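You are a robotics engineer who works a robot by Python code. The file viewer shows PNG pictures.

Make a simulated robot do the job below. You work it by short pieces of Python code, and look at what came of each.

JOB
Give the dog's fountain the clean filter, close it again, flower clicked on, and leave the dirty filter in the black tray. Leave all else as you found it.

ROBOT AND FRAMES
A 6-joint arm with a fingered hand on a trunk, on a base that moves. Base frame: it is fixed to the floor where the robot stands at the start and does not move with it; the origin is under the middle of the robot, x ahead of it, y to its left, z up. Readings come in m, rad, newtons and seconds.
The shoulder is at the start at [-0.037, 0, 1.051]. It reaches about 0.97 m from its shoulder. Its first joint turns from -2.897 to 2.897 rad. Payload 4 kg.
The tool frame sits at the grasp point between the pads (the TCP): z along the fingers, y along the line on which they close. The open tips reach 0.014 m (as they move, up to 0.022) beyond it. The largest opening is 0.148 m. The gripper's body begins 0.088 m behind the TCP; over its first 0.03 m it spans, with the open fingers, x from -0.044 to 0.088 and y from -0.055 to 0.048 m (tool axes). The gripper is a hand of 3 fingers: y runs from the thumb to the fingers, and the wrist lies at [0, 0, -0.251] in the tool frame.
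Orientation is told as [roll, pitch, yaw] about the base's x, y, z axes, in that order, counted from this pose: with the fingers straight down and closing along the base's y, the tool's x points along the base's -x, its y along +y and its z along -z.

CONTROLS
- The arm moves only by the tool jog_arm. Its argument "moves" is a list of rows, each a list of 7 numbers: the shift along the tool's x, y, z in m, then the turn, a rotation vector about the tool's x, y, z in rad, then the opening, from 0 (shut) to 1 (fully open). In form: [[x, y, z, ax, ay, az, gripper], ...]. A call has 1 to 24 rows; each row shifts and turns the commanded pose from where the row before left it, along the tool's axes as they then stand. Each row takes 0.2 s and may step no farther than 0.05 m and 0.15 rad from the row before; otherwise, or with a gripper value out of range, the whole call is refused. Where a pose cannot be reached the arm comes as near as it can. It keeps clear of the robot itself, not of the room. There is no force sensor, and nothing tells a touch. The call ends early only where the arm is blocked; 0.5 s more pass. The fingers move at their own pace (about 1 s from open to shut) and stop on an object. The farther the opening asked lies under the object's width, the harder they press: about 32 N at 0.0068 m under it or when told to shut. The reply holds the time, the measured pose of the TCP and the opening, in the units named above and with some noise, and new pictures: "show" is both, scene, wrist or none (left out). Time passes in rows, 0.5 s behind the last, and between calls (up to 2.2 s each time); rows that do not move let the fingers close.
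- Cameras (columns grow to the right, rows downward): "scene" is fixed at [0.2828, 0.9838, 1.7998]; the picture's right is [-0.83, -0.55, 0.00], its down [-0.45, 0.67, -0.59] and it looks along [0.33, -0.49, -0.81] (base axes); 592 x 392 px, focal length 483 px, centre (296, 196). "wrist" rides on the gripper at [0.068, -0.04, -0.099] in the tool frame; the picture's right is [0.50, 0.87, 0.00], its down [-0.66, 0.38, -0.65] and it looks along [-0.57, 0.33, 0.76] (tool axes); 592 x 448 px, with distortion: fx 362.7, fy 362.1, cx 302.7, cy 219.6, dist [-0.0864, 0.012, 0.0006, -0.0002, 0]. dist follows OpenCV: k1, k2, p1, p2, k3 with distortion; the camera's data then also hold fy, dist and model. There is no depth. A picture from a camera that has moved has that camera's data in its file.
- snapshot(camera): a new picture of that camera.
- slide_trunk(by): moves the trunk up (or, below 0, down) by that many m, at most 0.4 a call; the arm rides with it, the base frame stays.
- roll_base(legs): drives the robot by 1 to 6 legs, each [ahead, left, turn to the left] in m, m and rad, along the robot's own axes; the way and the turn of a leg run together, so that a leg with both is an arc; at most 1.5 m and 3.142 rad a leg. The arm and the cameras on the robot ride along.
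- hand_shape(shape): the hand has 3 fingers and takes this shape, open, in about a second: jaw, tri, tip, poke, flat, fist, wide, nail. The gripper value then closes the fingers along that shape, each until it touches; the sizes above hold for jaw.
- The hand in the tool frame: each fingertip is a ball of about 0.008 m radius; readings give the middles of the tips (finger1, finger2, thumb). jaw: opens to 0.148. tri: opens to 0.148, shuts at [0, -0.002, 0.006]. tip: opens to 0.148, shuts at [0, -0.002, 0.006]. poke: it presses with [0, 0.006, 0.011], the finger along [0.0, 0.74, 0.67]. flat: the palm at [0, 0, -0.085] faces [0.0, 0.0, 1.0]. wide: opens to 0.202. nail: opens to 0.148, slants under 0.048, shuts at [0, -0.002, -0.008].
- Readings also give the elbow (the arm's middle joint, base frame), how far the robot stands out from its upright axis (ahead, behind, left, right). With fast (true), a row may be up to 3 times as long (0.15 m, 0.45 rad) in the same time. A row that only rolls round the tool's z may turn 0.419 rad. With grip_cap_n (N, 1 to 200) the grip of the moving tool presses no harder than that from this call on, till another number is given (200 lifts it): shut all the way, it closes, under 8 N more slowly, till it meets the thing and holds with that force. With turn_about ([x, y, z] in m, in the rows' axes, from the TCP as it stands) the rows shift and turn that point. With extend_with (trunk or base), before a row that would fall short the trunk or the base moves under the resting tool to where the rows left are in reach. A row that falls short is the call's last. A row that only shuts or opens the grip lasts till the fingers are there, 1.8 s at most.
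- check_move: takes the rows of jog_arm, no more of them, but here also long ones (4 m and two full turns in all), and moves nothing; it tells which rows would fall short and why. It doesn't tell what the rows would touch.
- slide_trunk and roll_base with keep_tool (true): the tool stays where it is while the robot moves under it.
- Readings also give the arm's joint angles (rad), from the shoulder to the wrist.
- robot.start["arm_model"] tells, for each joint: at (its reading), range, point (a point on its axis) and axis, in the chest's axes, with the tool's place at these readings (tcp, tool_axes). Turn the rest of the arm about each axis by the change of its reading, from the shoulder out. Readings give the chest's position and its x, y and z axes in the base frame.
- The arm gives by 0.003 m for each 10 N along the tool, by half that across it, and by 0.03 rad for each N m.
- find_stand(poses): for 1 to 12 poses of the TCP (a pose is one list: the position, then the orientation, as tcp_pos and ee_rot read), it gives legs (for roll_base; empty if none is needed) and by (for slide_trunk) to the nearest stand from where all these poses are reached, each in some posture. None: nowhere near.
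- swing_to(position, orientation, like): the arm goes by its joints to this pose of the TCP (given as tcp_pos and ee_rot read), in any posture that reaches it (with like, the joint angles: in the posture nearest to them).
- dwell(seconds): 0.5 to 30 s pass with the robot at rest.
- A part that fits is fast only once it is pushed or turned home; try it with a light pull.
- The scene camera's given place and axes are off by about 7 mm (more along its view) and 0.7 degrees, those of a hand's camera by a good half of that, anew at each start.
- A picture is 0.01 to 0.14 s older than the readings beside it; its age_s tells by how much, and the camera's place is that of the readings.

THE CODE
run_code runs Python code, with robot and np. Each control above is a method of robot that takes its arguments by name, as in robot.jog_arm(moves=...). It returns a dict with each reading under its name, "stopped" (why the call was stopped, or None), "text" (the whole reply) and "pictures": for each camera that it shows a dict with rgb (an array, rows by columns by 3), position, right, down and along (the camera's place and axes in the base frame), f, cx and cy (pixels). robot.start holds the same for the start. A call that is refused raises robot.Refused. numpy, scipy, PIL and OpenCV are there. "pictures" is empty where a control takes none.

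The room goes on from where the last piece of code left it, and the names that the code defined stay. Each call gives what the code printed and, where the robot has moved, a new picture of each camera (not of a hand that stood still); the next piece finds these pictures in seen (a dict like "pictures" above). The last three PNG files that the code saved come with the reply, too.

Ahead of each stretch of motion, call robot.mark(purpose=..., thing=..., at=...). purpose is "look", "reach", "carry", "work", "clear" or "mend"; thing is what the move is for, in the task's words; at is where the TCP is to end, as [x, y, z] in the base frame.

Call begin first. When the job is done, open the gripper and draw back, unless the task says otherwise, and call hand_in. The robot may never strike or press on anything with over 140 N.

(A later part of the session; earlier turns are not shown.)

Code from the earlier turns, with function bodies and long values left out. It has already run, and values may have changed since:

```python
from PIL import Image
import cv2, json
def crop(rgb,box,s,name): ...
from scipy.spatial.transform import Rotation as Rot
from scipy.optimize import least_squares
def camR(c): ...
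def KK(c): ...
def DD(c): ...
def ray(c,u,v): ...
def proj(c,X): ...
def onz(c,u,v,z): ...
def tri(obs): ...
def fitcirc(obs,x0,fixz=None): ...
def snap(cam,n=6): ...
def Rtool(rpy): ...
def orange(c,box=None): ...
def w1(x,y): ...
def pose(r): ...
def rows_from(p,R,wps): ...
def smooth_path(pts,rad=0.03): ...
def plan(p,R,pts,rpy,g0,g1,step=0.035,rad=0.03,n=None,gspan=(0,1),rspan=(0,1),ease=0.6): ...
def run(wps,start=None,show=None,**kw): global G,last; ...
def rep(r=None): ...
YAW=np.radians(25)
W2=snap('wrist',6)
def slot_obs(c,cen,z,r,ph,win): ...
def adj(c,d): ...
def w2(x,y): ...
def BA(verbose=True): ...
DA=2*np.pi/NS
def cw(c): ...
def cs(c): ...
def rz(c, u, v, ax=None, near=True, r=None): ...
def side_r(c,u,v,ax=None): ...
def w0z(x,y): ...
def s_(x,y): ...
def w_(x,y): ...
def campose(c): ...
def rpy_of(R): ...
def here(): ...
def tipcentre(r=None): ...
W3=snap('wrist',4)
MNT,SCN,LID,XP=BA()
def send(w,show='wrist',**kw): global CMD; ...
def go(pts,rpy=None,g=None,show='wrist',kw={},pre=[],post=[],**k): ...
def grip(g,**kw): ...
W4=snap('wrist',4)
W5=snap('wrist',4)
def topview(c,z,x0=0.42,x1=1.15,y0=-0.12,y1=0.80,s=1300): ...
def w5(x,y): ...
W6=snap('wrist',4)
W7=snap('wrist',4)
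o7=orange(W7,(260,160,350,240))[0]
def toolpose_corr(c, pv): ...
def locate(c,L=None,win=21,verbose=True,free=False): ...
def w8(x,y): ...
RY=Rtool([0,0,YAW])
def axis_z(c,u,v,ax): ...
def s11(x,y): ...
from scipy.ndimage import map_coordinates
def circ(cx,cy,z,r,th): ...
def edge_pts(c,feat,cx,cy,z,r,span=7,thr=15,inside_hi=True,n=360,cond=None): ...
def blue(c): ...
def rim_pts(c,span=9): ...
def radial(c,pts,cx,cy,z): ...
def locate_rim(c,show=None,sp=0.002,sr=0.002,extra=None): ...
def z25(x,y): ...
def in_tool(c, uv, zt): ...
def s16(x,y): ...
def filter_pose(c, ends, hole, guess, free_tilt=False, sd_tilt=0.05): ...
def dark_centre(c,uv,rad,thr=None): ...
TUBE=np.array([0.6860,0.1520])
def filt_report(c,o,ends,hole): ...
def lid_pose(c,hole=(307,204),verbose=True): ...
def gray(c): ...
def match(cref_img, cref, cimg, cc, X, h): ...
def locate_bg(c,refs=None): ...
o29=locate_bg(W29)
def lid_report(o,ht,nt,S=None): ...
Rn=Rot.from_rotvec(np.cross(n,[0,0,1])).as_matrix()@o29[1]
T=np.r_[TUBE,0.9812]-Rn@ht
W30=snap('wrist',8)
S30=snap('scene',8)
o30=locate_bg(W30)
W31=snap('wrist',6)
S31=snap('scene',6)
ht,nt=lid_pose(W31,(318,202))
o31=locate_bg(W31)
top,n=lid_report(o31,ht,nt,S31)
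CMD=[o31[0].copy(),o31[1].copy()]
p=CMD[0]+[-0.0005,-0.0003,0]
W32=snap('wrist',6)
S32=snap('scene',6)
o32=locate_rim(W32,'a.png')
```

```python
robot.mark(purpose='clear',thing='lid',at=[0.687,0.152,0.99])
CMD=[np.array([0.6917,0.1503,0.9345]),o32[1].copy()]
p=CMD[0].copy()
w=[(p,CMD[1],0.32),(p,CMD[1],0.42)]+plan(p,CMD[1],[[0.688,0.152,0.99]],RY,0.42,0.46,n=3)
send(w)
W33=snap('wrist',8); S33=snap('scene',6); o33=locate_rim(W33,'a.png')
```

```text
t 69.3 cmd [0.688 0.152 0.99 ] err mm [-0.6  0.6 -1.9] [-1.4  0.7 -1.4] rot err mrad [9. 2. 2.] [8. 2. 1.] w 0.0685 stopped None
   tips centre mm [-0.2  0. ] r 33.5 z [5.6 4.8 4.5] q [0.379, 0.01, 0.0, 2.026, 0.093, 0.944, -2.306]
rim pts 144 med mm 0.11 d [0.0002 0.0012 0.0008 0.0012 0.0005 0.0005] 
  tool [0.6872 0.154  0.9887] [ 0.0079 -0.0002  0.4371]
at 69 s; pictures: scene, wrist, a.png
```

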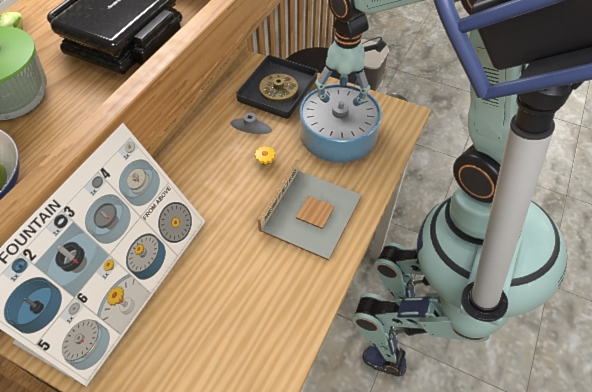

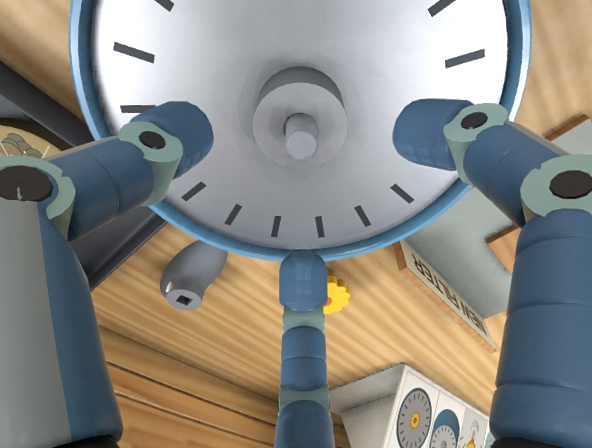

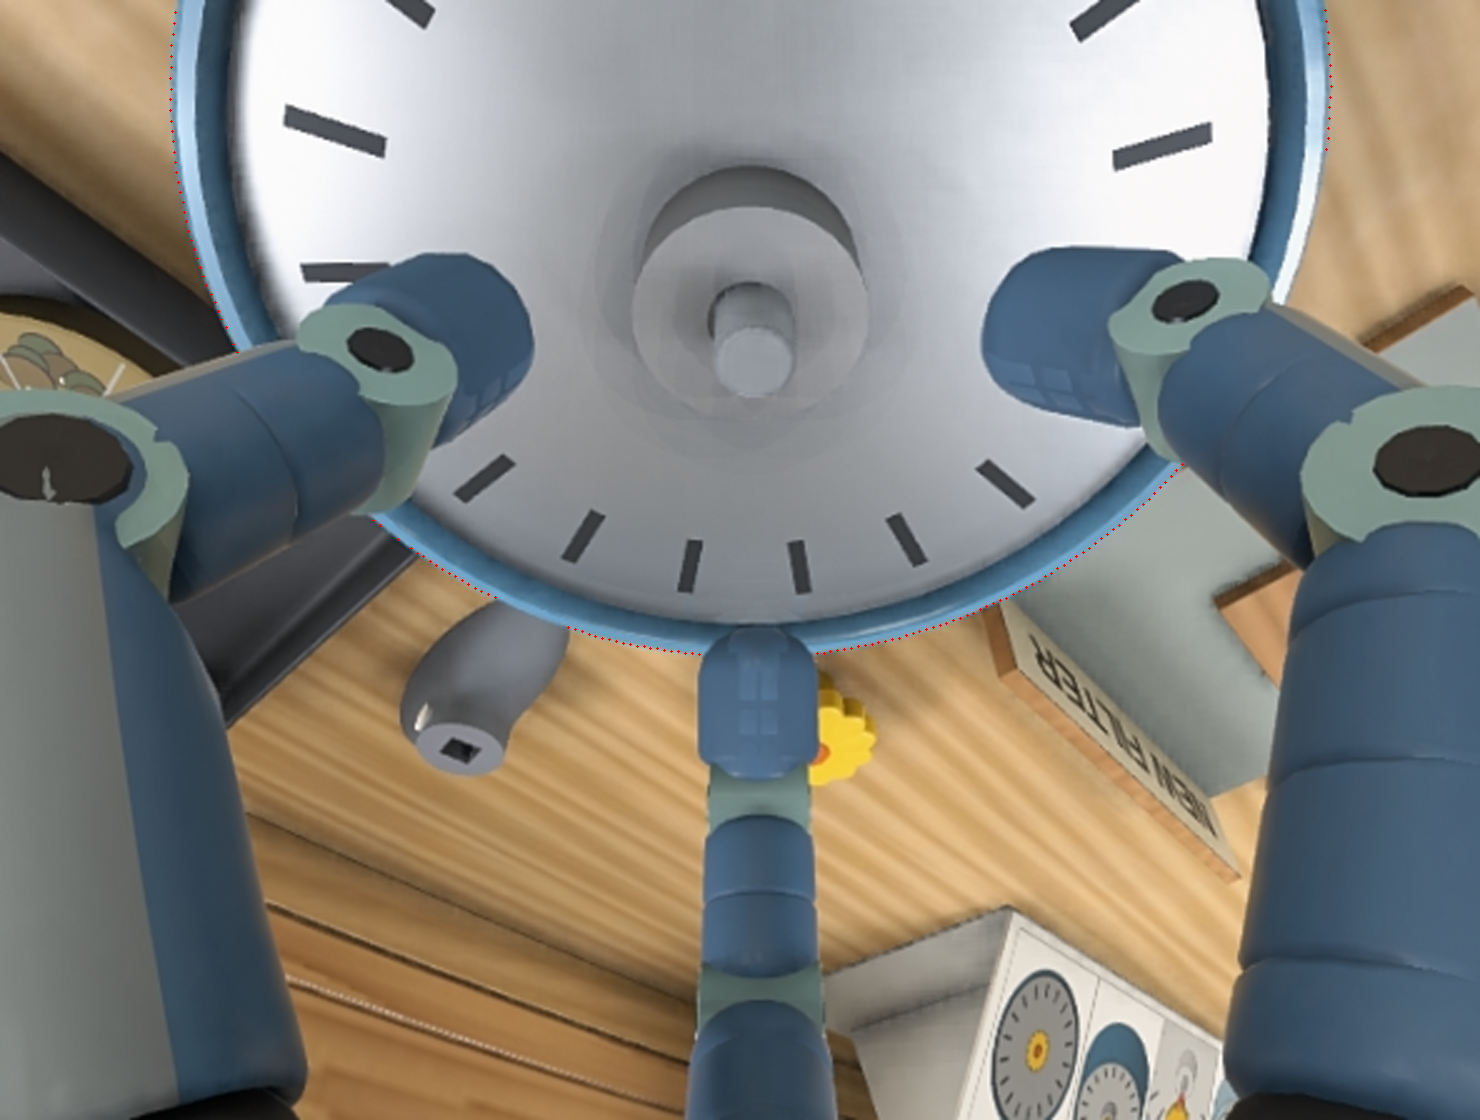

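```python
o33=locate_rim(W33,extra=[(XP['ov'],z25(460,750),0.5)]); cc=cw(o33[2])
def lid_world(cc,win=17):
    best=None
    for ph_ in np.linspace(0,DA,12,endpoint=False):
        so=slot_obs(cc,LID[:2],LID[2],LID[3],ph_,win)
        if not so: continue
        o=np.array(so); e=np.linalg.norm(proj(cc,circ(*LID[:4],ph_+o[:,0]*DA))-o[:,1:],axis=1); s_c=np.exp(-(e/5)**2).sum()
        if best is None or s_c>best[0]: best=(s_c,ph_,o)
    _,ph_,o=best
    def res(x):
        X=x[:3]+circ(0,0,0,LID[3],x[3]+o[:,0]*DA)@Rot.from_rotvec([x[4],x[5],0]).as_matrix().T
        return (proj(cc,X)-o[:,1:]).ravel()/0.3
    r=least_squares(res,np.r_[LID[:3],ph_,0,0],loss='cauchy',x_scale=.001); print('lid',r.x,(np.linalg.norm(r.fun.reshape(-1,2),axis=1)*.3).round(1)); return r.x
L2=lid_world(cc); print('was',LID)
print('tube',onz(cc,*z25(754,363),0.9545))
LID2=np.r_[L2[:3],LID[3],L2[3]]
if abs(L2[2]-LID[2])<0.0015 and np.hypot(*L2[4:])<0.015:
    robot.mark(purpose='reach',thing='flower',at=[0.7945,0.342,0.874])
    CMD=[np.array([0.6872,0.1534,0.9885]),Rtool([0.008,0.001,0.4375])]
    T=np.array([0.7946,0.3417,0.8743]); RF=Rtool([0.0,0,YAW-0.005])
    w=plan(*CMD,[[T[0],T[1],0.99],T+[0,0,0.012]],RF,0.46,0.48,rad=0.08,step=0.048)
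    w+=[(T+[0,0,d],RF,0.48) for d in (0.005,0.001)]
    send(w)
    W34=snap('wrist',4); crop(W34['rgb'],(100,0,500,300),3,'a.png'); print(orange(W34,(260,160,350,240)),'wanted',o7)
```

```text
rim pts 144 med mm 0.11 d [0.0002 0.0011 0.0008 0.0007 0.0004 0.0004] 
  tool [0.6871 0.1539 0.9887] [ 0.008  -0.0008  0.437 ]
lid [ 0.687   0.1521  0.9194  0.0669 -0.0044  0.0032] [0.2 0.2 0.  0.1 0.1 0.1 7.8 0.1 0.1 2.5]
was [0.6859 0.1518 0.9192 0.0793 0.3218]
tube [0.6863 0.1523 0.9545]
t 71.5 cmd [0.7946 0.3417 0.8753] err mm [ 2.3 -1.2  1. ] [ 1.4 -0.7  1.7] rot err mrad [-1. -4. -2.] [-3. -3. -4.] w 0.0706 stopped None
   tips centre mm [ 0.3 -0.5] r 34.9 z [6.2 5.1 5.5] q [-0.079, 0.415, 0.0, 1.751, -0.023, 0.796, -1.775]
(array([309.783 , 198.9474]), array([ 288,  182,   45,   35, 1235], dtype=int32)) wanted [305.9274 201.3043]
at 72 s; pictures: scene, wrist, a.png
```

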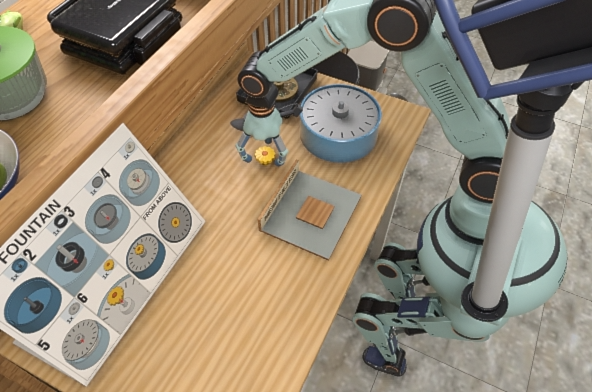

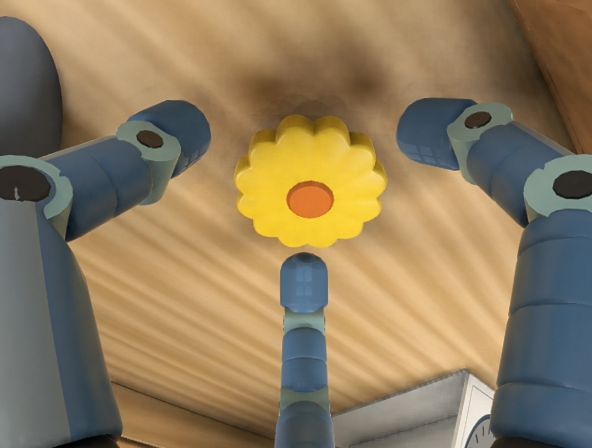

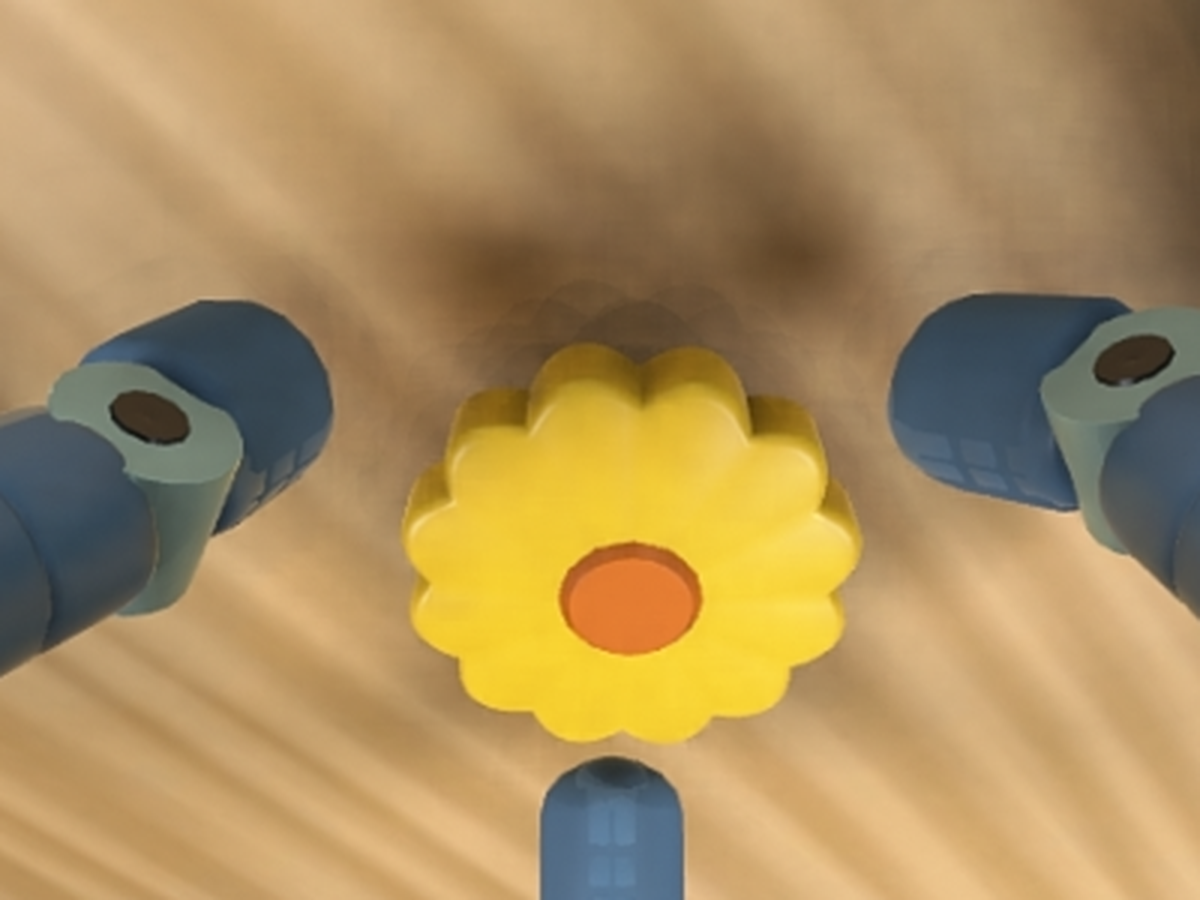

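```python
from skimage import measure as _m
```

```text
Traceback (most recent call last):
  File "code54", line 2, in <module>
    from skimage import measure as _m
ModuleNotFoundError: No module named 'skimage'
at 72 s; pictures: none, as the robot has not moved
```

```python
def yellow_edges(c,cen):
    im=c['rgb'].astype(float); R_,G_,B_=im[...,0],im[...,1],im[...,2]
    f=(np.minimum(R_,G_*1.25)-B_)/(R_+G_+B_+30)   # high on yellow, lit or shaded
    th=np.linspace(0,2*np.pi,240,endpoint=False); s=np.arange(35,95,0.25); out=[]
    for t in th:
        L=np.array(cen)+s[:,None]*np.array([np.cos(t),np.sin(t)])
        v=map_coordinates(f,[L[:,1],L[:,0]],order=1); y=map_coordinates((G_-B_),[L[:,1],L[:,0]],order=1)
        k=np.nonzero(v<0.235)[0]
        if not len(k) or k[0]<10 or k[0]>len(s)-12: continue
        k=k[0]; d=np.clip(y[k-8:k+8]-y[k-7:k+9],0,None)**2
        if y[k-8]-y[k+8]<25: continue
        out.append((L[k-8:k+8]*d[:,None]).sum(0)/d.sum()+0.125*np.array([np.cos(t),np.sin(t)]))
    return np.array(out)
def fl_outline(sh,phi,th):
    # 12 round petals
    a=(th-phi+np.pi/12)%(np.pi/6)-np.pi/12; rc,rp=sh[0]-sh[1],sh[1]
    return rc*np.cos(a)+np.sqrt(np.clip(rp**2-(rc*np.sin(a))**2,0,None))
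def fl_res(c,pts,oc,x,sh):
    # x: orange centre (tool axes), phase, tilt x, tilt y ; sh: R, petal r, top, bottom (below the orange)
    p,R=campose(c); cc=cw(c); Rr=Rot.from_rotvec([x[4],x[5],0]).as_matrix()
    o=Rr.T@(R.T@(cc['position']-p)-x[:3])
    u=cv2.undistortPoints(pts[:,None],KK(c),DD(c))[:,0]; d=np.c_[u,np.ones(len(u))]@camR(cc).T@R@Rr
    e=[]
    for z in np.linspace(sh[2],sh[3],6):
        X=o+d*((z-o[2])/d[:,2])[:,None]; e.append(np.hypot(X[:,0],X[:,1])-fl_outline(sh,x[3],np.arctan2(X[:,1],X[:,0])))
    return np.r_[np.min(e,0)/0.0002,(proj(cc,p+R@x[:3])[0]-oc)/0.08]
def fl_data(c):
    oc=orange(c,(260,130,350,240))[0]; return yellow_edges(c,oc+[0,-12]),oc
D={n:(c,)+fl_data(c) for n,c in dict(W2=W2,W3=W3,W7=W7,W34=W34).items()}
print({n:len(v[1]) for n,v in D.items()})
def known(n):
    c=D[n][0]
    if n in('W2','W3'):
        p,R,_=locate(c,win=17,verbose=False); return R.T@(XP['fl']-p),R
    return None,campose(c)[1]
K_={n:known(n) for n in D}
def tilt_of(R):
    nz=R.T@np.array([0,0,-1.]); return [-nz[1],nz[0]]
def resall(y):
    sh=y[:4]; out=[]
    for i,(n,(c,pts,oc)) in enumerate(D.items()):
        x=np.r_[y[4+4*i:8+4*i],tilt_of(K_[n][1])]; out+=list(fl_res(c,pts,oc,x,sh))
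        if K_[n][0] is not None: out+=list((x[:3]-K_[n][0])/0.0001)
    return np.array(out)
y0=np.r_[0.027,0.0075,0.002,0.0105,np.ravel([np.r_[K_[n][0] if K_[n][0] is not None else [0,0,-0.001],np.pi/12] for n in D])]
r=least_squares(resall,y0,loss='cauchy',x_scale=.001); SH=r.x[:4]; print(SH,np.median(np.abs(r.fun))*.2); print(r.x[4:].reshape(-1,4))
def fl_pose(c,show=None):
    pts,oc=fl_data(c)
    r=least_squares(lambda x:fl_res(c,pts,oc,x,SH),np.r_[in_tool(c,oc,-0.001),np.pi/12,0,0],loss='cauchy',x_scale=.001); x=r.x
    nt=-Rot.from_rotvec([x[4],x[5],0]).apply([0,0,1]); 
    print('flower top in tool',x[:3],'phase',round(x[3],3),'normal tool',nt,'world',campose(c)[1]@nt,'n',len(pts),'med',round(np.median(np.abs(r.fun))*.2,2))
    if show:
        im=cv2.resize(c['rgb'],None,fx=5,fy=5,interpolation=cv2.INTER_CUBIC)
        for q in pts: cv2.circle(im,tuple(((q+.5)*5).astype(int)),2,(255,0,0),-1)
        Image.fromarray(im[450:1400,1000:2100]).save(show)
    return x[:3],nt
for c in (W3,W4,W5,W6,W7): fl_pose(c)
fl_pose(W5,'b.png'); ft,fn=fl_pose(W34,'a.png')
```

```text
{'W2': 214, 'W3': 215, 'W7': 217, 'W34': 218}
[0.0266 0.0064 0.0023 0.0107] 0.10021214772783749
[[-0.0008 -0.0019  0.0283  0.2903]
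 [ 0.0009 -0.     -0.0011  0.2894]
 [ 0.0006  0.0008 -0.0012  0.2964]
 [ 0.0015  0.0018 -0.0002  0.2931]]
flower top in tool [ 0.0008  0.     -0.0008] phase 0.29 normal tool [ 0.0134 -0.0055 -0.9999] world [-0.0099 -0.0101  0.9999] n 215 med 0.11
flower top in tool [ 0.0005  0.001  -0.001 ] phase 0.289 normal tool [ 0.011  -0.0049 -0.9999] world [-0.0082 -0.0078  0.9999] n 217 med 0.11
flower top in tool [ 0.0005  0.0013 -0.0009] phase 0.279 normal tool [ 0.0072 -0.0025 -1.    ] world [-0.0061 -0.0035  1.    ] n 215 med 0.13
flower top in tool [ 0.0007  0.0007 -0.0019] phase 0.299 normal tool [-0.0043  0.0043 -1.    ] world [0.0045 0.0009 1.    ] n 204 med 0.15
flower top in tool [ 0.0006  0.0009 -0.001 ] phase 0.297 normal tool [ 0.006   0.0059 -1.    ] world [-0.0056 -0.0021  1.    ] n 217 med 0.1
flower top in tool [ 0.0005  0.0013 -0.0009] phase 0.279 normal tool [ 0.0072 -0.0025 -1.    ] world [-0.0061 -0.0035  1.    ] n 215 med 0.13
flower top in tool [ 0.0015  0.0018 -0.0001] phase 0.295 normal tool [ 0.0029  0.0008 -1.    ] world [-0.0063  0.0025  1.    ] n 218 med 0.08
at 72 s; pictures: b.png, a.png
```

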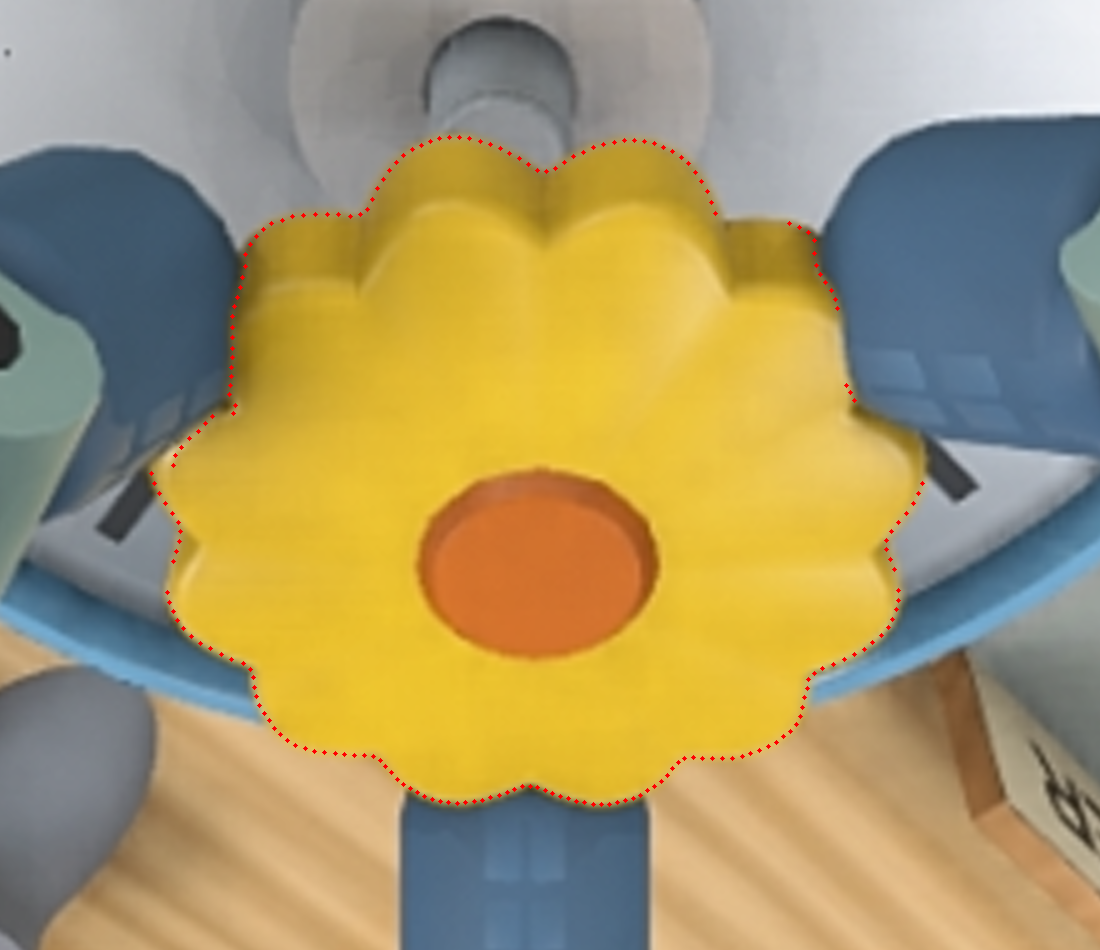

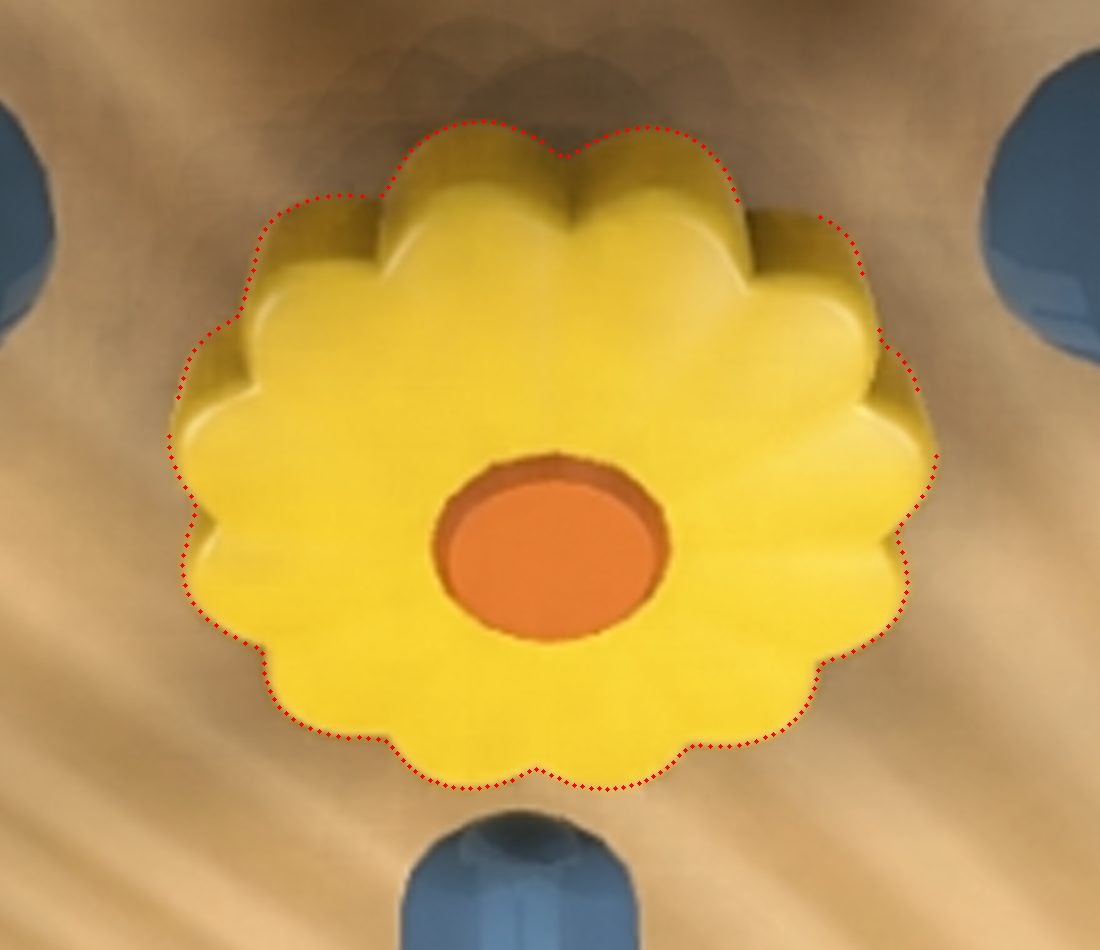

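```python
d=ft-np.array([0.0005,0.0009,-0.0007])
CMD=[np.array([0.7964,0.3408,0.8763]),Rtool([-0.002,-0.0035,YAW-0.008])]
T=CMD[0]+CMD[1]@d
send([(T,CMD[1],0.42),(T,CMD[1],0.0)],grip_cap_n=30)
W35=snap('wrist',4); ft,fn=fl_pose(W35,'b.png')
c_,r_,_=tipcentre()
if 0.019<r_<0.027 and np.hypot(*fn[:2])<0.06:
    robot.mark(purpose='carry',thing='flower',at=[0.687,0.151,0.972])
    T=np.r_[TUBE,0.998]-RY@ft; p=CMD[0]
    w=[(p+[0,0,0.005],CMD[1],0.)]+plan(p+[0,0,0.005],CMD[1],[[p[0],p[1],1.018],[T[0],T[1],1.012],T],RY,0,0,rad=[0.08,0.014],step=0.044)
    send(w)
    W36=snap('wrist',8); S36=snap('scene',6); ft,fn=fl_pose(W36); o36=locate_rim(W36,'a.png'); crop(S36['rgb'],(285,50,395,170),8,'c.png')
```

```text
t 73.5 cmd [0.7951 0.3412 0.8757] err mm [ 0.6 -0.4 -0.7] [ 0.8 -1.3 -0.7] rot err mrad [-0. -2.  1.] [-1.  1. -0.] w 0.0457 stopped None
   tips centre mm [-0.8  6.3] r 22.5 z [4.8 5.4 4.3] q [-0.077, 0.414, 0.0, 1.754, -0.023, 0.791, -1.775]
flower top in tool [ 0.0014  0.0061 -0.0016] phase 0.273 normal tool [-0.0003  0.023  -0.9997] world [-0.0121  0.0222  0.9997] n 207 med 0.15
t 76.1 cmd [0.6899 0.147  0.9964] err mm [ 1.4 -2.3 -2.6] [ 0.9 -2.2 -2.6] rot err mrad [-1.  0.  4.] [-4. -2.  1.] w 0.0455 stopped None
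   tips centre mm [-0.7  7.3] r 22.2 z [4.8 5.4 4.2] q [0.391, 0.014, 0.0, 2.002, 0.08, 0.96, -2.307]
flower top in tool [ 0.0009  0.007  -0.0005] phase 0.262 normal tool [ 0.0048  0.0231 -0.9997] world [-0.0163  0.0226  0.9996] n 215 med 0.13
rim pts 134 med mm 0.08 d [0.0003 0.0015 0.0001 0.0004 0.0007 0.0006] 
  tool [0.6911 0.1461 0.9947] [-0.0037  0.0004  0.4376]
at 76 s; pictures: scene, wrist, b.png, a.png, c.png
```

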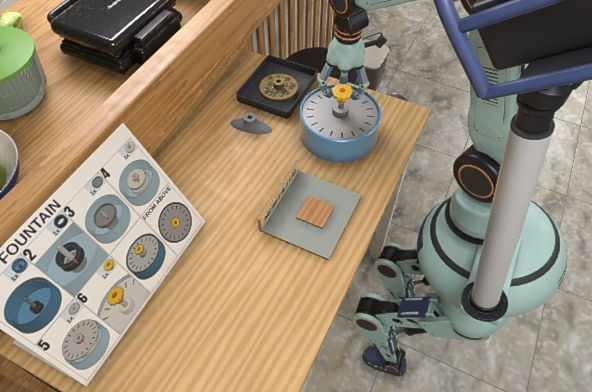

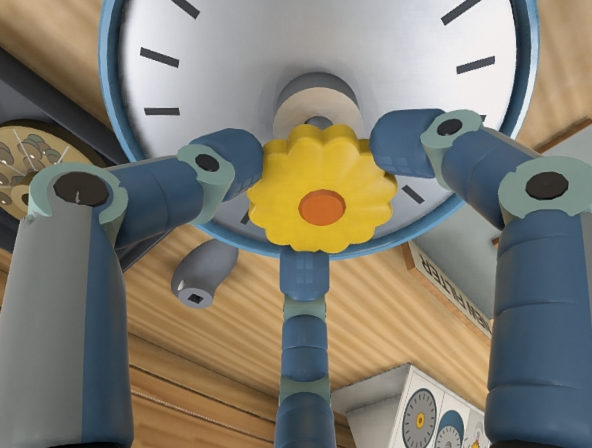

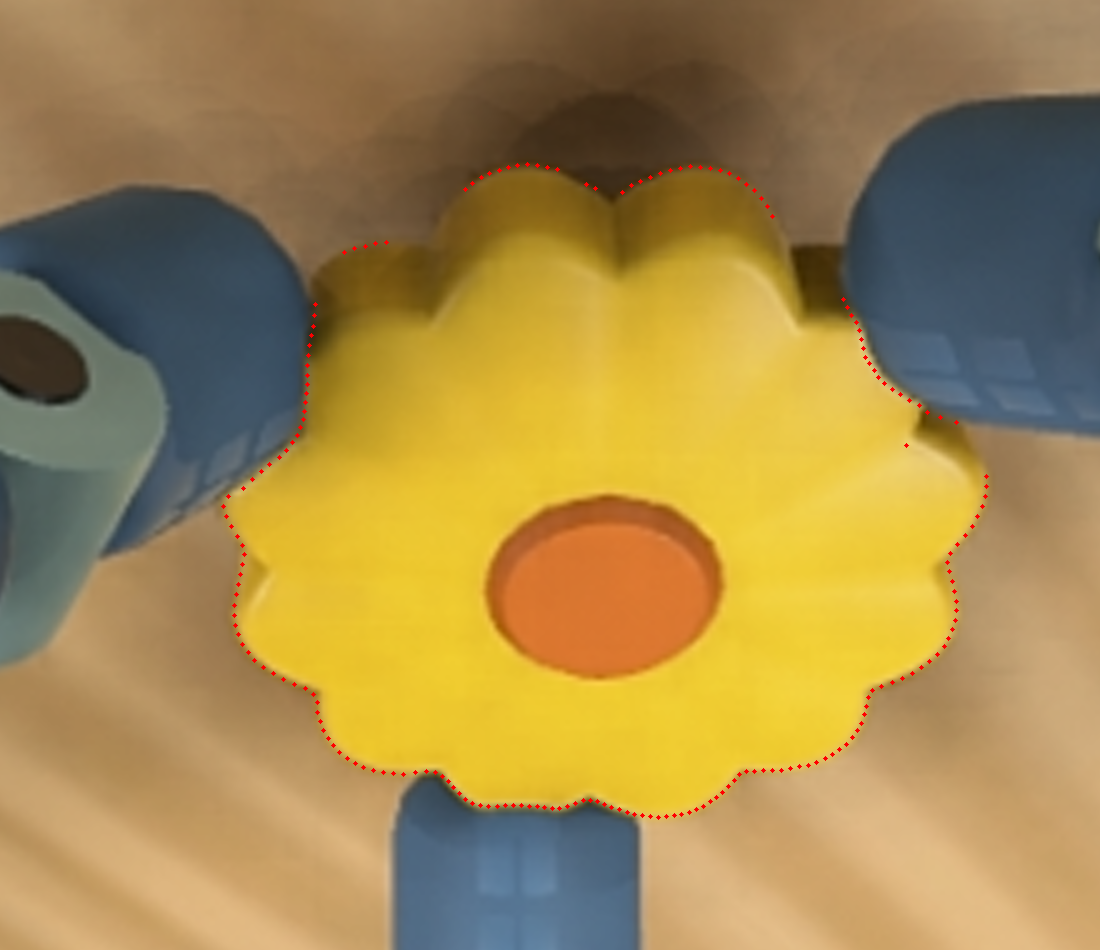

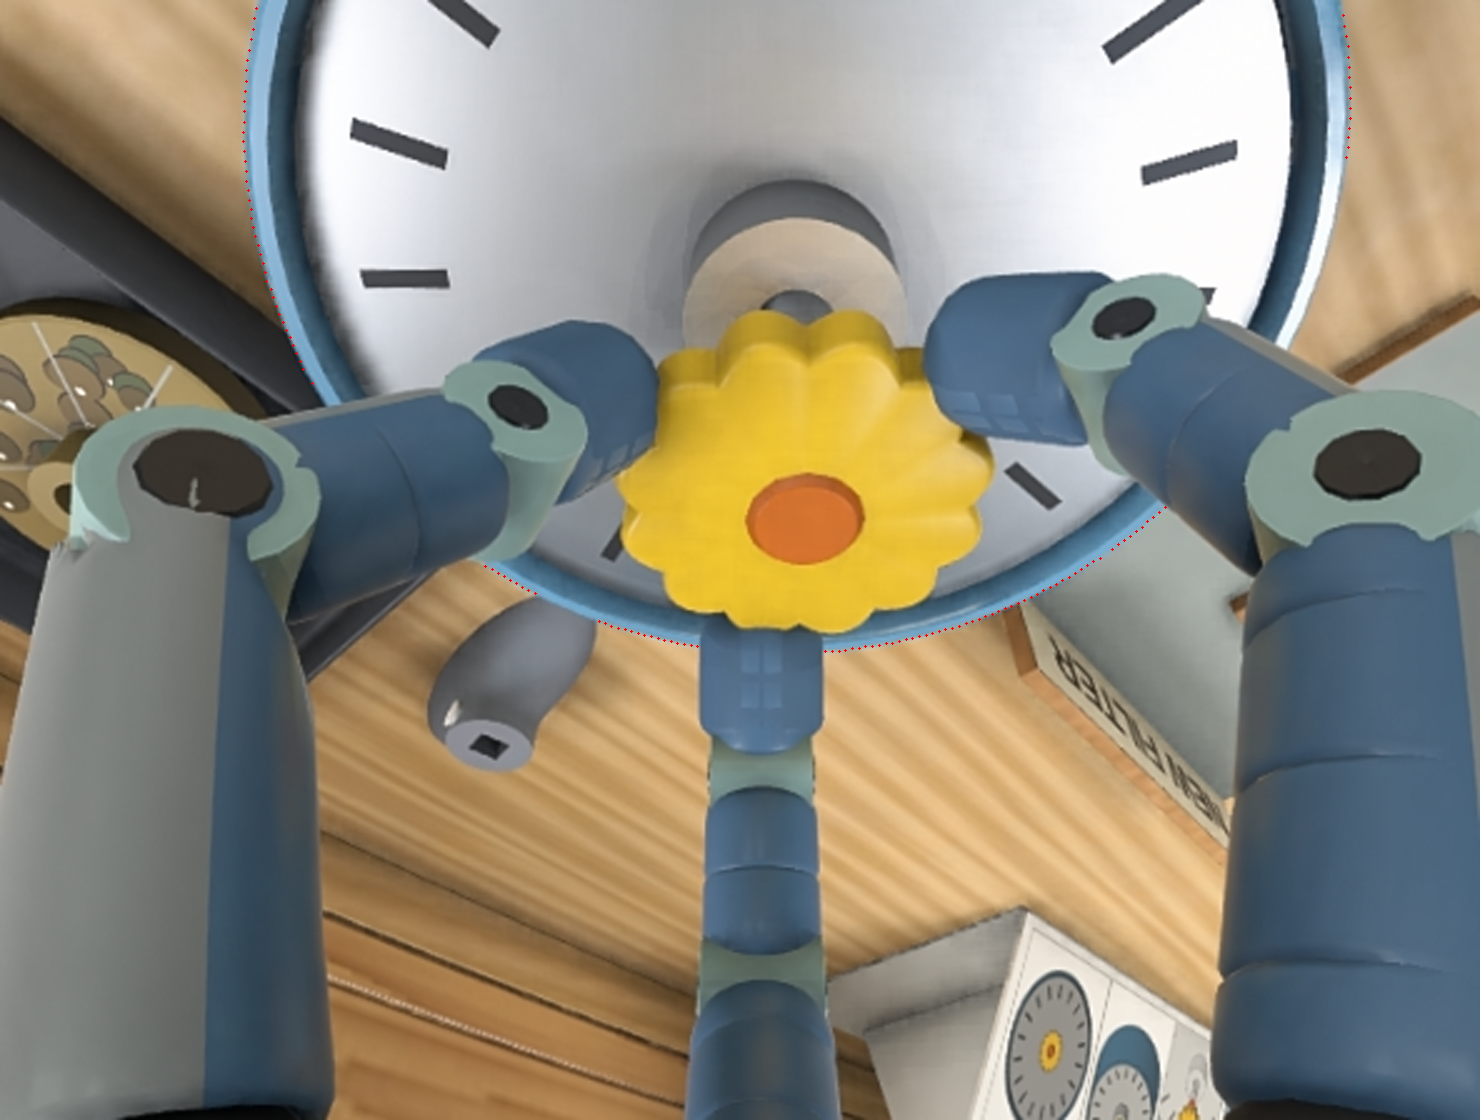

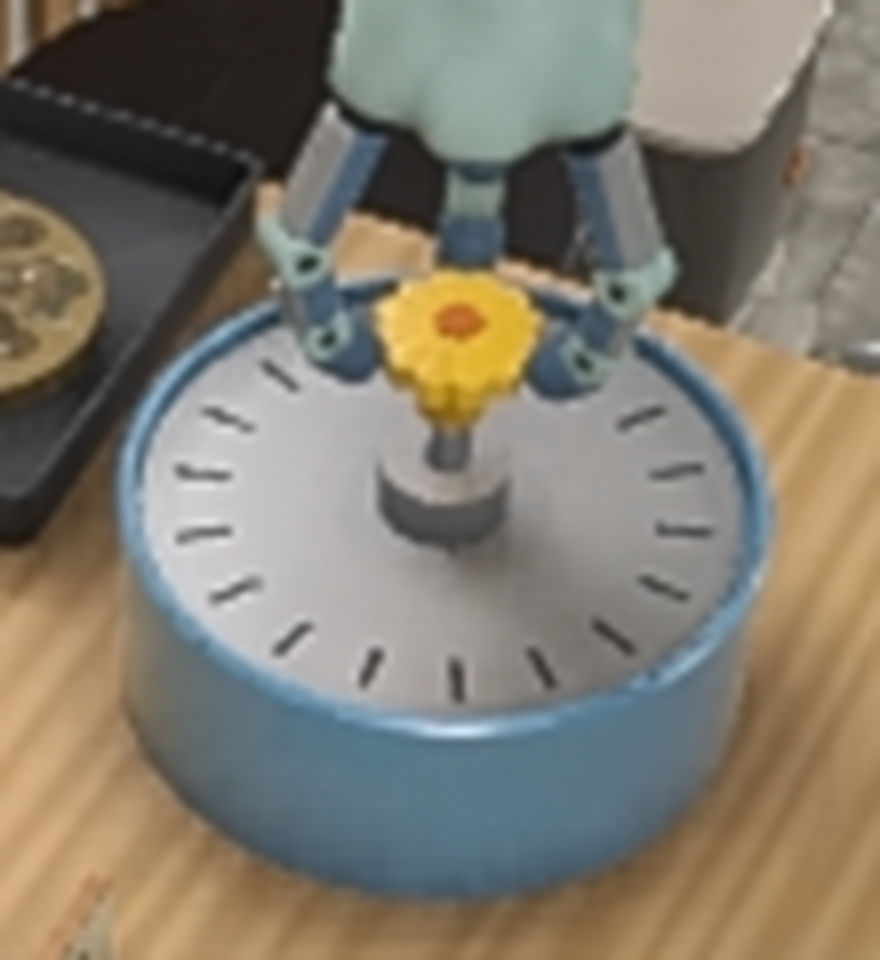

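```python
def fl_pose(c,show=None):
    pts,oc=fl_data(c)
    # drop points that border on a finger
    dirs=pts-(oc+[0,-12]); dirs/=np.linalg.norm(dirs,axis=1)[:,None]; q=pts+3*dirs
    im=c['rgb'].astype(float); val=np.stack([map_coordinates(im[...,k],[q[:,1],q[:,0]],order=1) for k in range(3)],1)
    ang=np.degrees(np.arctan2(dirs[:,1],dirs[:,0]))
    fing=(val[:,2]-val[:,0]>12)&(val.sum(1)<380)&((np.abs(ang+150)<28)|(np.abs(ang+30)<28)|(np.abs(ang-100)<32))
    pts=pts[~fing]
    r=least_squares(lambda x:fl_res(c,pts,oc,x,SH),np.r_[in_tool(c,oc,-0.001),np.pi/12,0,0],loss='cauchy',x_scale=.001); x=r.x
    nt=-Rot.from_rotvec([x[4],x[5],0]).apply([0,0,1]); 
    print('flower top in tool',x[:3],'phase',round(x[3],3),'normal tool',nt,'world',campose(c)[1]@nt,'n',len(pts),'med',round(np.median(np.abs(r.fun))*.2,2))
    if show:
        im=cv2.resize(c['rgb'],None,fx=5,fy=5,interpolation=cv2.INTER_CUBIC)
        for q in pts: cv2.circle(im,tuple(((q+.5)*5).astype(int)),2,(255,0,0),-1)
        Image.fromarray(im[450:1400,1000:2100]).save(show)
    return x[:3],nt
for c in (W3,W4,W34,W35): fl_pose(c)
ft,fn=fl_pose(W36,'a.png')
o36=locate_rim(W36,extra=[(XP['ov'],z25(489,746),0.5)]); o36s=locate(W36,LID2,win=17)
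TUBE=np.array([0.6861,0.1521])
def fl_report(o,ft,fn,S=None):
    top=o[0]+o[1]@ft; n=o[1]@fn+[0.006,0.002,0]; bot=top-n*0.035
    print('top-tube',((top[:2]-TUBE)*1000).round(2),'bottom-tube',((bot[:2]-TUBE)*1000).round(2),'top z',round(top[2],4),'normal',n)
    return top,n
top,n=fl_report(o36,ft,fn); fl_report(o36s,ft,fn)
print('reference, seated:'); fl_report(locate_rim(W4),*fl_pose(W4)); fl_report(locate_rim(W3),*fl_pose(W3))
```

```text
flower top in tool [ 0.0008  0.     -0.0008] phase 0.291 normal tool [ 0.0121 -0.0043 -0.9999] world [-0.0092 -0.0085  0.9999] n 204 med 0.11
flower top in tool [ 0.0006  0.0009 -0.001 ] phase 0.288 normal tool [ 0.0123 -0.0055 -0.9999] world [-0.0091 -0.0089  0.9999] n 159 med 0.1
flower top in tool [ 0.0015  0.0018 -0.0001] phase 0.295 normal tool [ 0.0029  0.0008 -1.    ] world [-0.0063  0.0025  1.    ] n 218 med 0.08
flower top in tool [ 0.0015  0.0061 -0.0016] phase 0.276 normal tool [ 0.0025  0.0232 -0.9997] world [-0.0147  0.0212  0.9997] n 145 med 0.08
flower top in tool [ 0.001   0.007  -0.0005] phase 0.264 normal tool [ 0.006   0.024  -0.9997] world [-0.0177  0.0229  0.9996] n 148 med 0.09
rim pts 136 med mm 0.08 d [ 0.0004  0.0014  0.0001 -0.     -0.0002  0.0012] 
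  tool [0.6911 0.1461 0.9947] [-0.0037 -0.0001  0.4366]
slots 6 res [3.9 2.4 2.7 2.4 2.2 8.3] d [0.0002 0.0002 0.0002 0.0001 0.0007 0.001 ] 
  tool [0.6906 0.1453 0.9939] [-0.0033  0.0003  0.4374] axis in tool [0.0004 0.0077 0.006 ]
top-tube [ 1.14 -0.11] bottom-tube [ 1.53 -0.97] top z 0.9952 normal [-0.0112  0.0245  0.9996]
top-tube [ 0.71 -0.89] bottom-tube [ 1.09 -1.74] top z 0.9944 normal [-0.0107  0.0243  0.9996]
reference, seated:
rim pts 140 med mm 0.08 d [-0.0001  0.0006 -0.0005  0.0017  0.0001  0.0001] 
  tool [0.687  0.1512 0.9722] [-0.002   0.0019  0.436 ]
flower top in tool [ 0.0006  0.0009 -0.001 ] phase 0.288 normal tool [ 0.0123 -0.0055 -0.9999] world [-0.0091 -0.0089  0.9999] n 159 med 0.1
top-tube [-0.04 -0.25] bottom-tube [ 0.03 -0.05] top z 0.9732 normal [-0.002  -0.0056  0.9999]
rim pts 141 med mm 0.1 d [-0.0002  0.0015  0.      0.002   0.0003  0.0003] 
  tool [0.6867 0.1521 0.9725] [-0.0011  0.0021  0.4362]
flower top in tool [ 0.0008  0.     -0.0008] phase 0.291 normal tool [ 0.0121 -0.0043 -0.9999] world [-0.0092 -0.0085  0.9999] n 204 med 0.11
top-tube [-0.14 -0.31] bottom-tube [-0.09 -0.13] top z 0.9733 normal [-0.0017 -0.0052  0.9999]
at 76 s; pictures: a.png
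```

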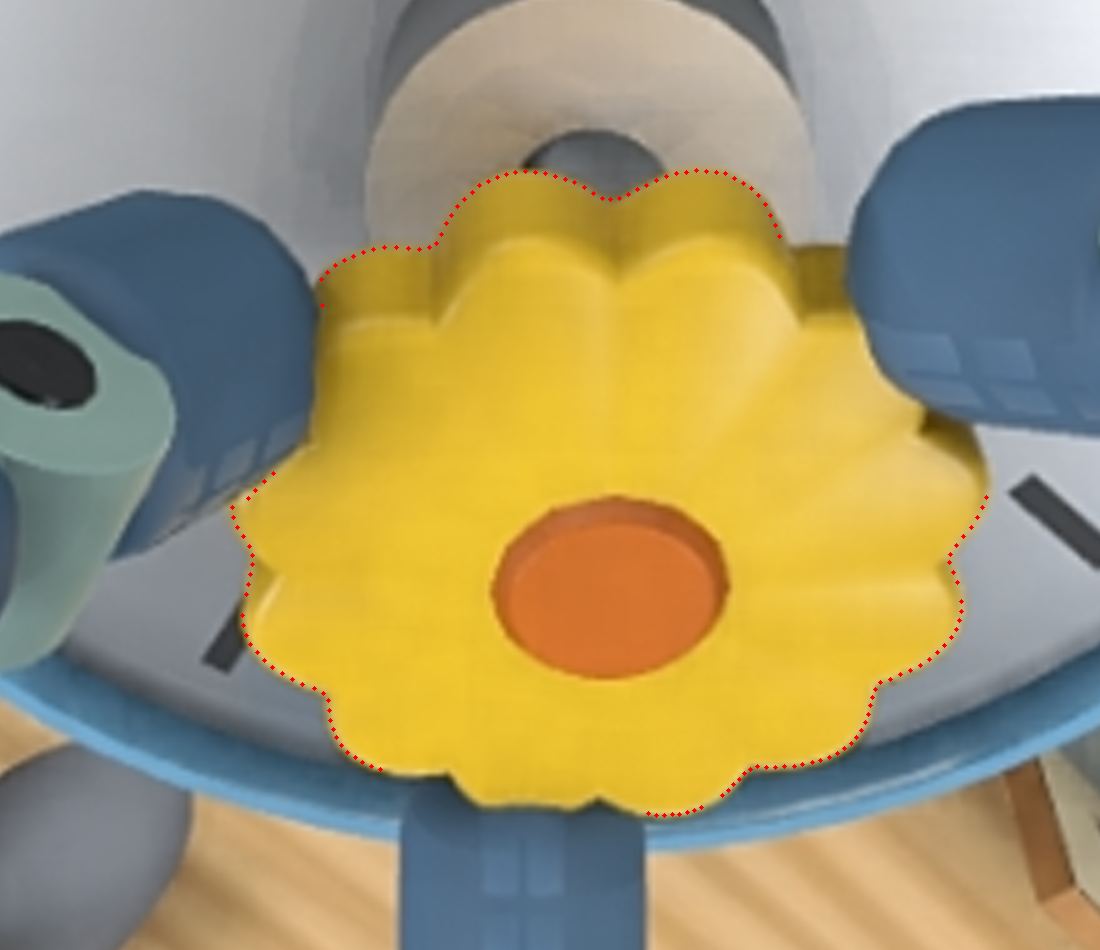

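```python
CMD=[o36[0].copy(),o36[1].copy()]
Rn=Rot.from_rotvec(np.cross(n,[0,0,1])).as_matrix()@o36[1]
T=np.r_[TUBE,0.9928]-Rn@ft; print(T,rpy_of(Rn))
go([T],Rn,n=2)
W37=snap('wrist',8); S37=snap('scene',6); ft,fn=fl_pose(W37); o37=locate_rim(W37,'a.png'); top,n=fl_report(o37,ft,fn); lid_world(cw(o37[2]))
```

```text
[0.6899 0.1462 0.9921] [ 0.0233 -0.0003  0.4366]
t 77.0 cmd [0.6899 0.1462 0.9921] err mm [ 0.2  0.4 -0.1] [-0.1  0.1  1.3] rot err mrad [0. 6. 2.] [-2.  6.  2.] w 0.0455 stopped None
   tips centre mm [0.4 8.1] r 23.0 z [5.  5.4 4.2] q [0.401, 0.026, 0.0, 1.991, 0.103, 0.981, -2.332]
flower top in tool [ 0.0008  0.007  -0.0005] phase 0.27 normal tool [ 0.0037  0.0251 -0.9997] world [0.0015 0.0022 1.    ] n 150 med 0.09
rim pts 135 med mm 0.09 d [0.0002 0.0003 0.0009 0.0008 0.0001 0.0001] 
  tool [0.69   0.147  0.9929] [0.0235 0.0068 0.4386]
top-tube [0.24 0.97] bottom-tube [-0.04  0.8 ] top z 0.9935 normal [0.0081 0.0048 1.    ]
lid [ 0.6865  0.1523  0.9195  0.0602 -0.0238 -0.011 ] [0.5 5.7 6.3 0.1 0.3 0.7 0.3]
at 77 s; pictures: scene, wrist, a.png
```

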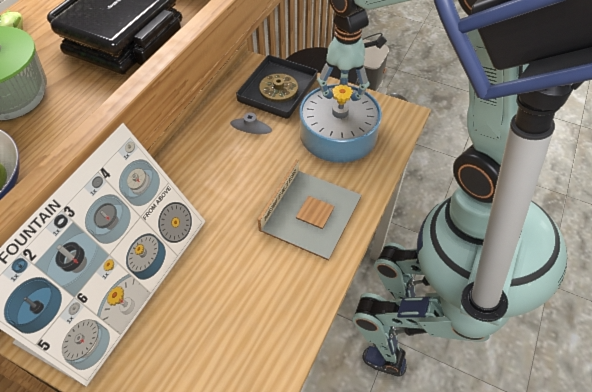

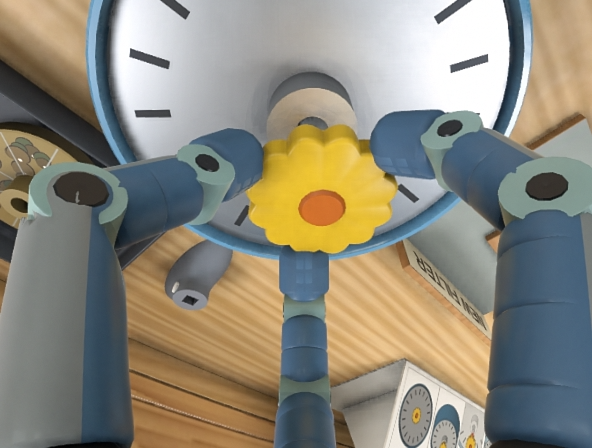

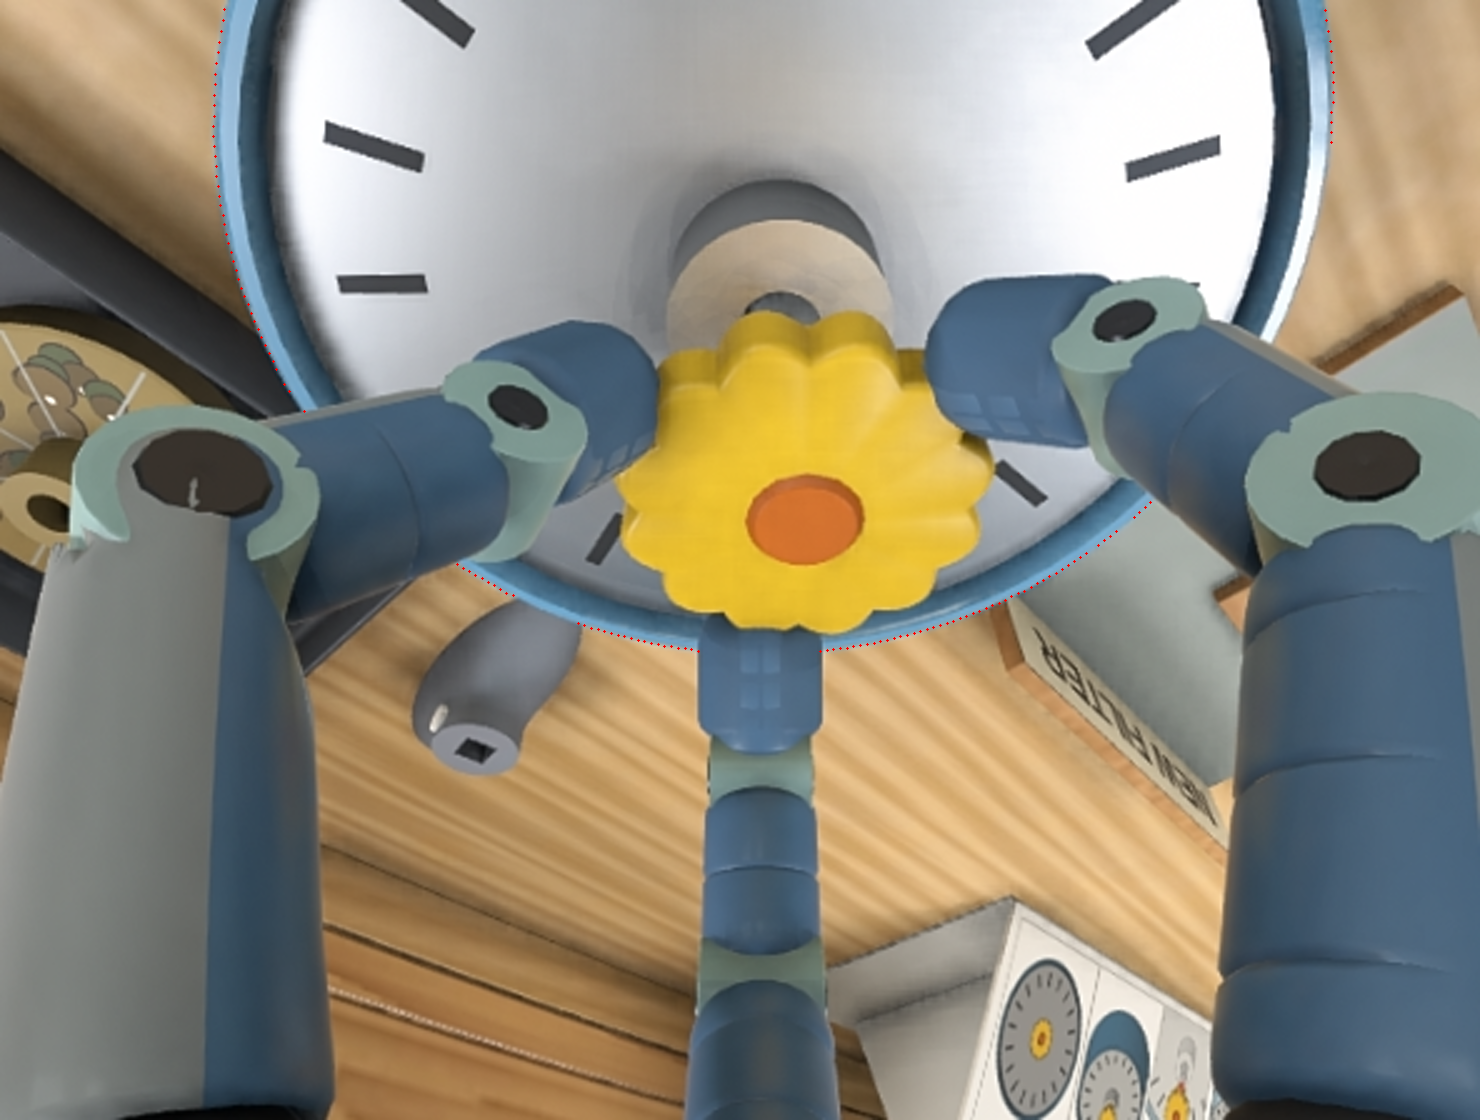

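```python
robot.mark(purpose='work',thing='flower',at=[0.6898,0.1462,0.969])
CMD=[o37[0].copy(),o37[1].copy()]
p=CMD[0]+[-0.0003,-0.0008,0]
send([(p+[0,0,-d],CMD[1],0.0) for d in (0.0015,0.004,0.0075,0.011)])
W38=snap('wrist',6); S38=snap('scene',6); ft,fn=fl_pose(W38); o38=locate_rim(W38,'a.png'); top,n=fl_report(o38,ft,fn); crop(S38['rgb'],(310,70,375,135),14,'c.png')
```

```text
t 78.1 cmd [0.6897 0.1462 0.9819] err mm [-0.3 -0.5 -1.1] [-0.3 -1.9  0.1] rot err mrad [ 3. -4.  0.] [ 3. -4. -3.] w 0.0455 stopped None
   tips centre mm [0.4 8.1] r 23.0 z [5.  5.4 4.2] q [0.405, 0.038, 0.0, 2.012, 0.108, 0.946, -2.339]
flower top in tool [ 0.0006  0.0071 -0.0005] phase 0.276 normal tool [ 0.0114  0.0233 -0.9997] world [-0.0081 -0.005   1.    ] n 144 med 0.09
rim pts 141 med mm 0.09 d [ 0.0011  0.001   0.0007  0.0013  0.     -0.0001] 
  tool [0.6892 0.1459 0.9821] [0.0237 0.003  0.4356]
top-tube [-0.44 -0.07] bottom-tube [-0.39 -0.01] top z 0.9827 normal [-0.0014 -0.0019  1.    ]
at 78 s; pictures: scene, wrist, a.png, c.png
```

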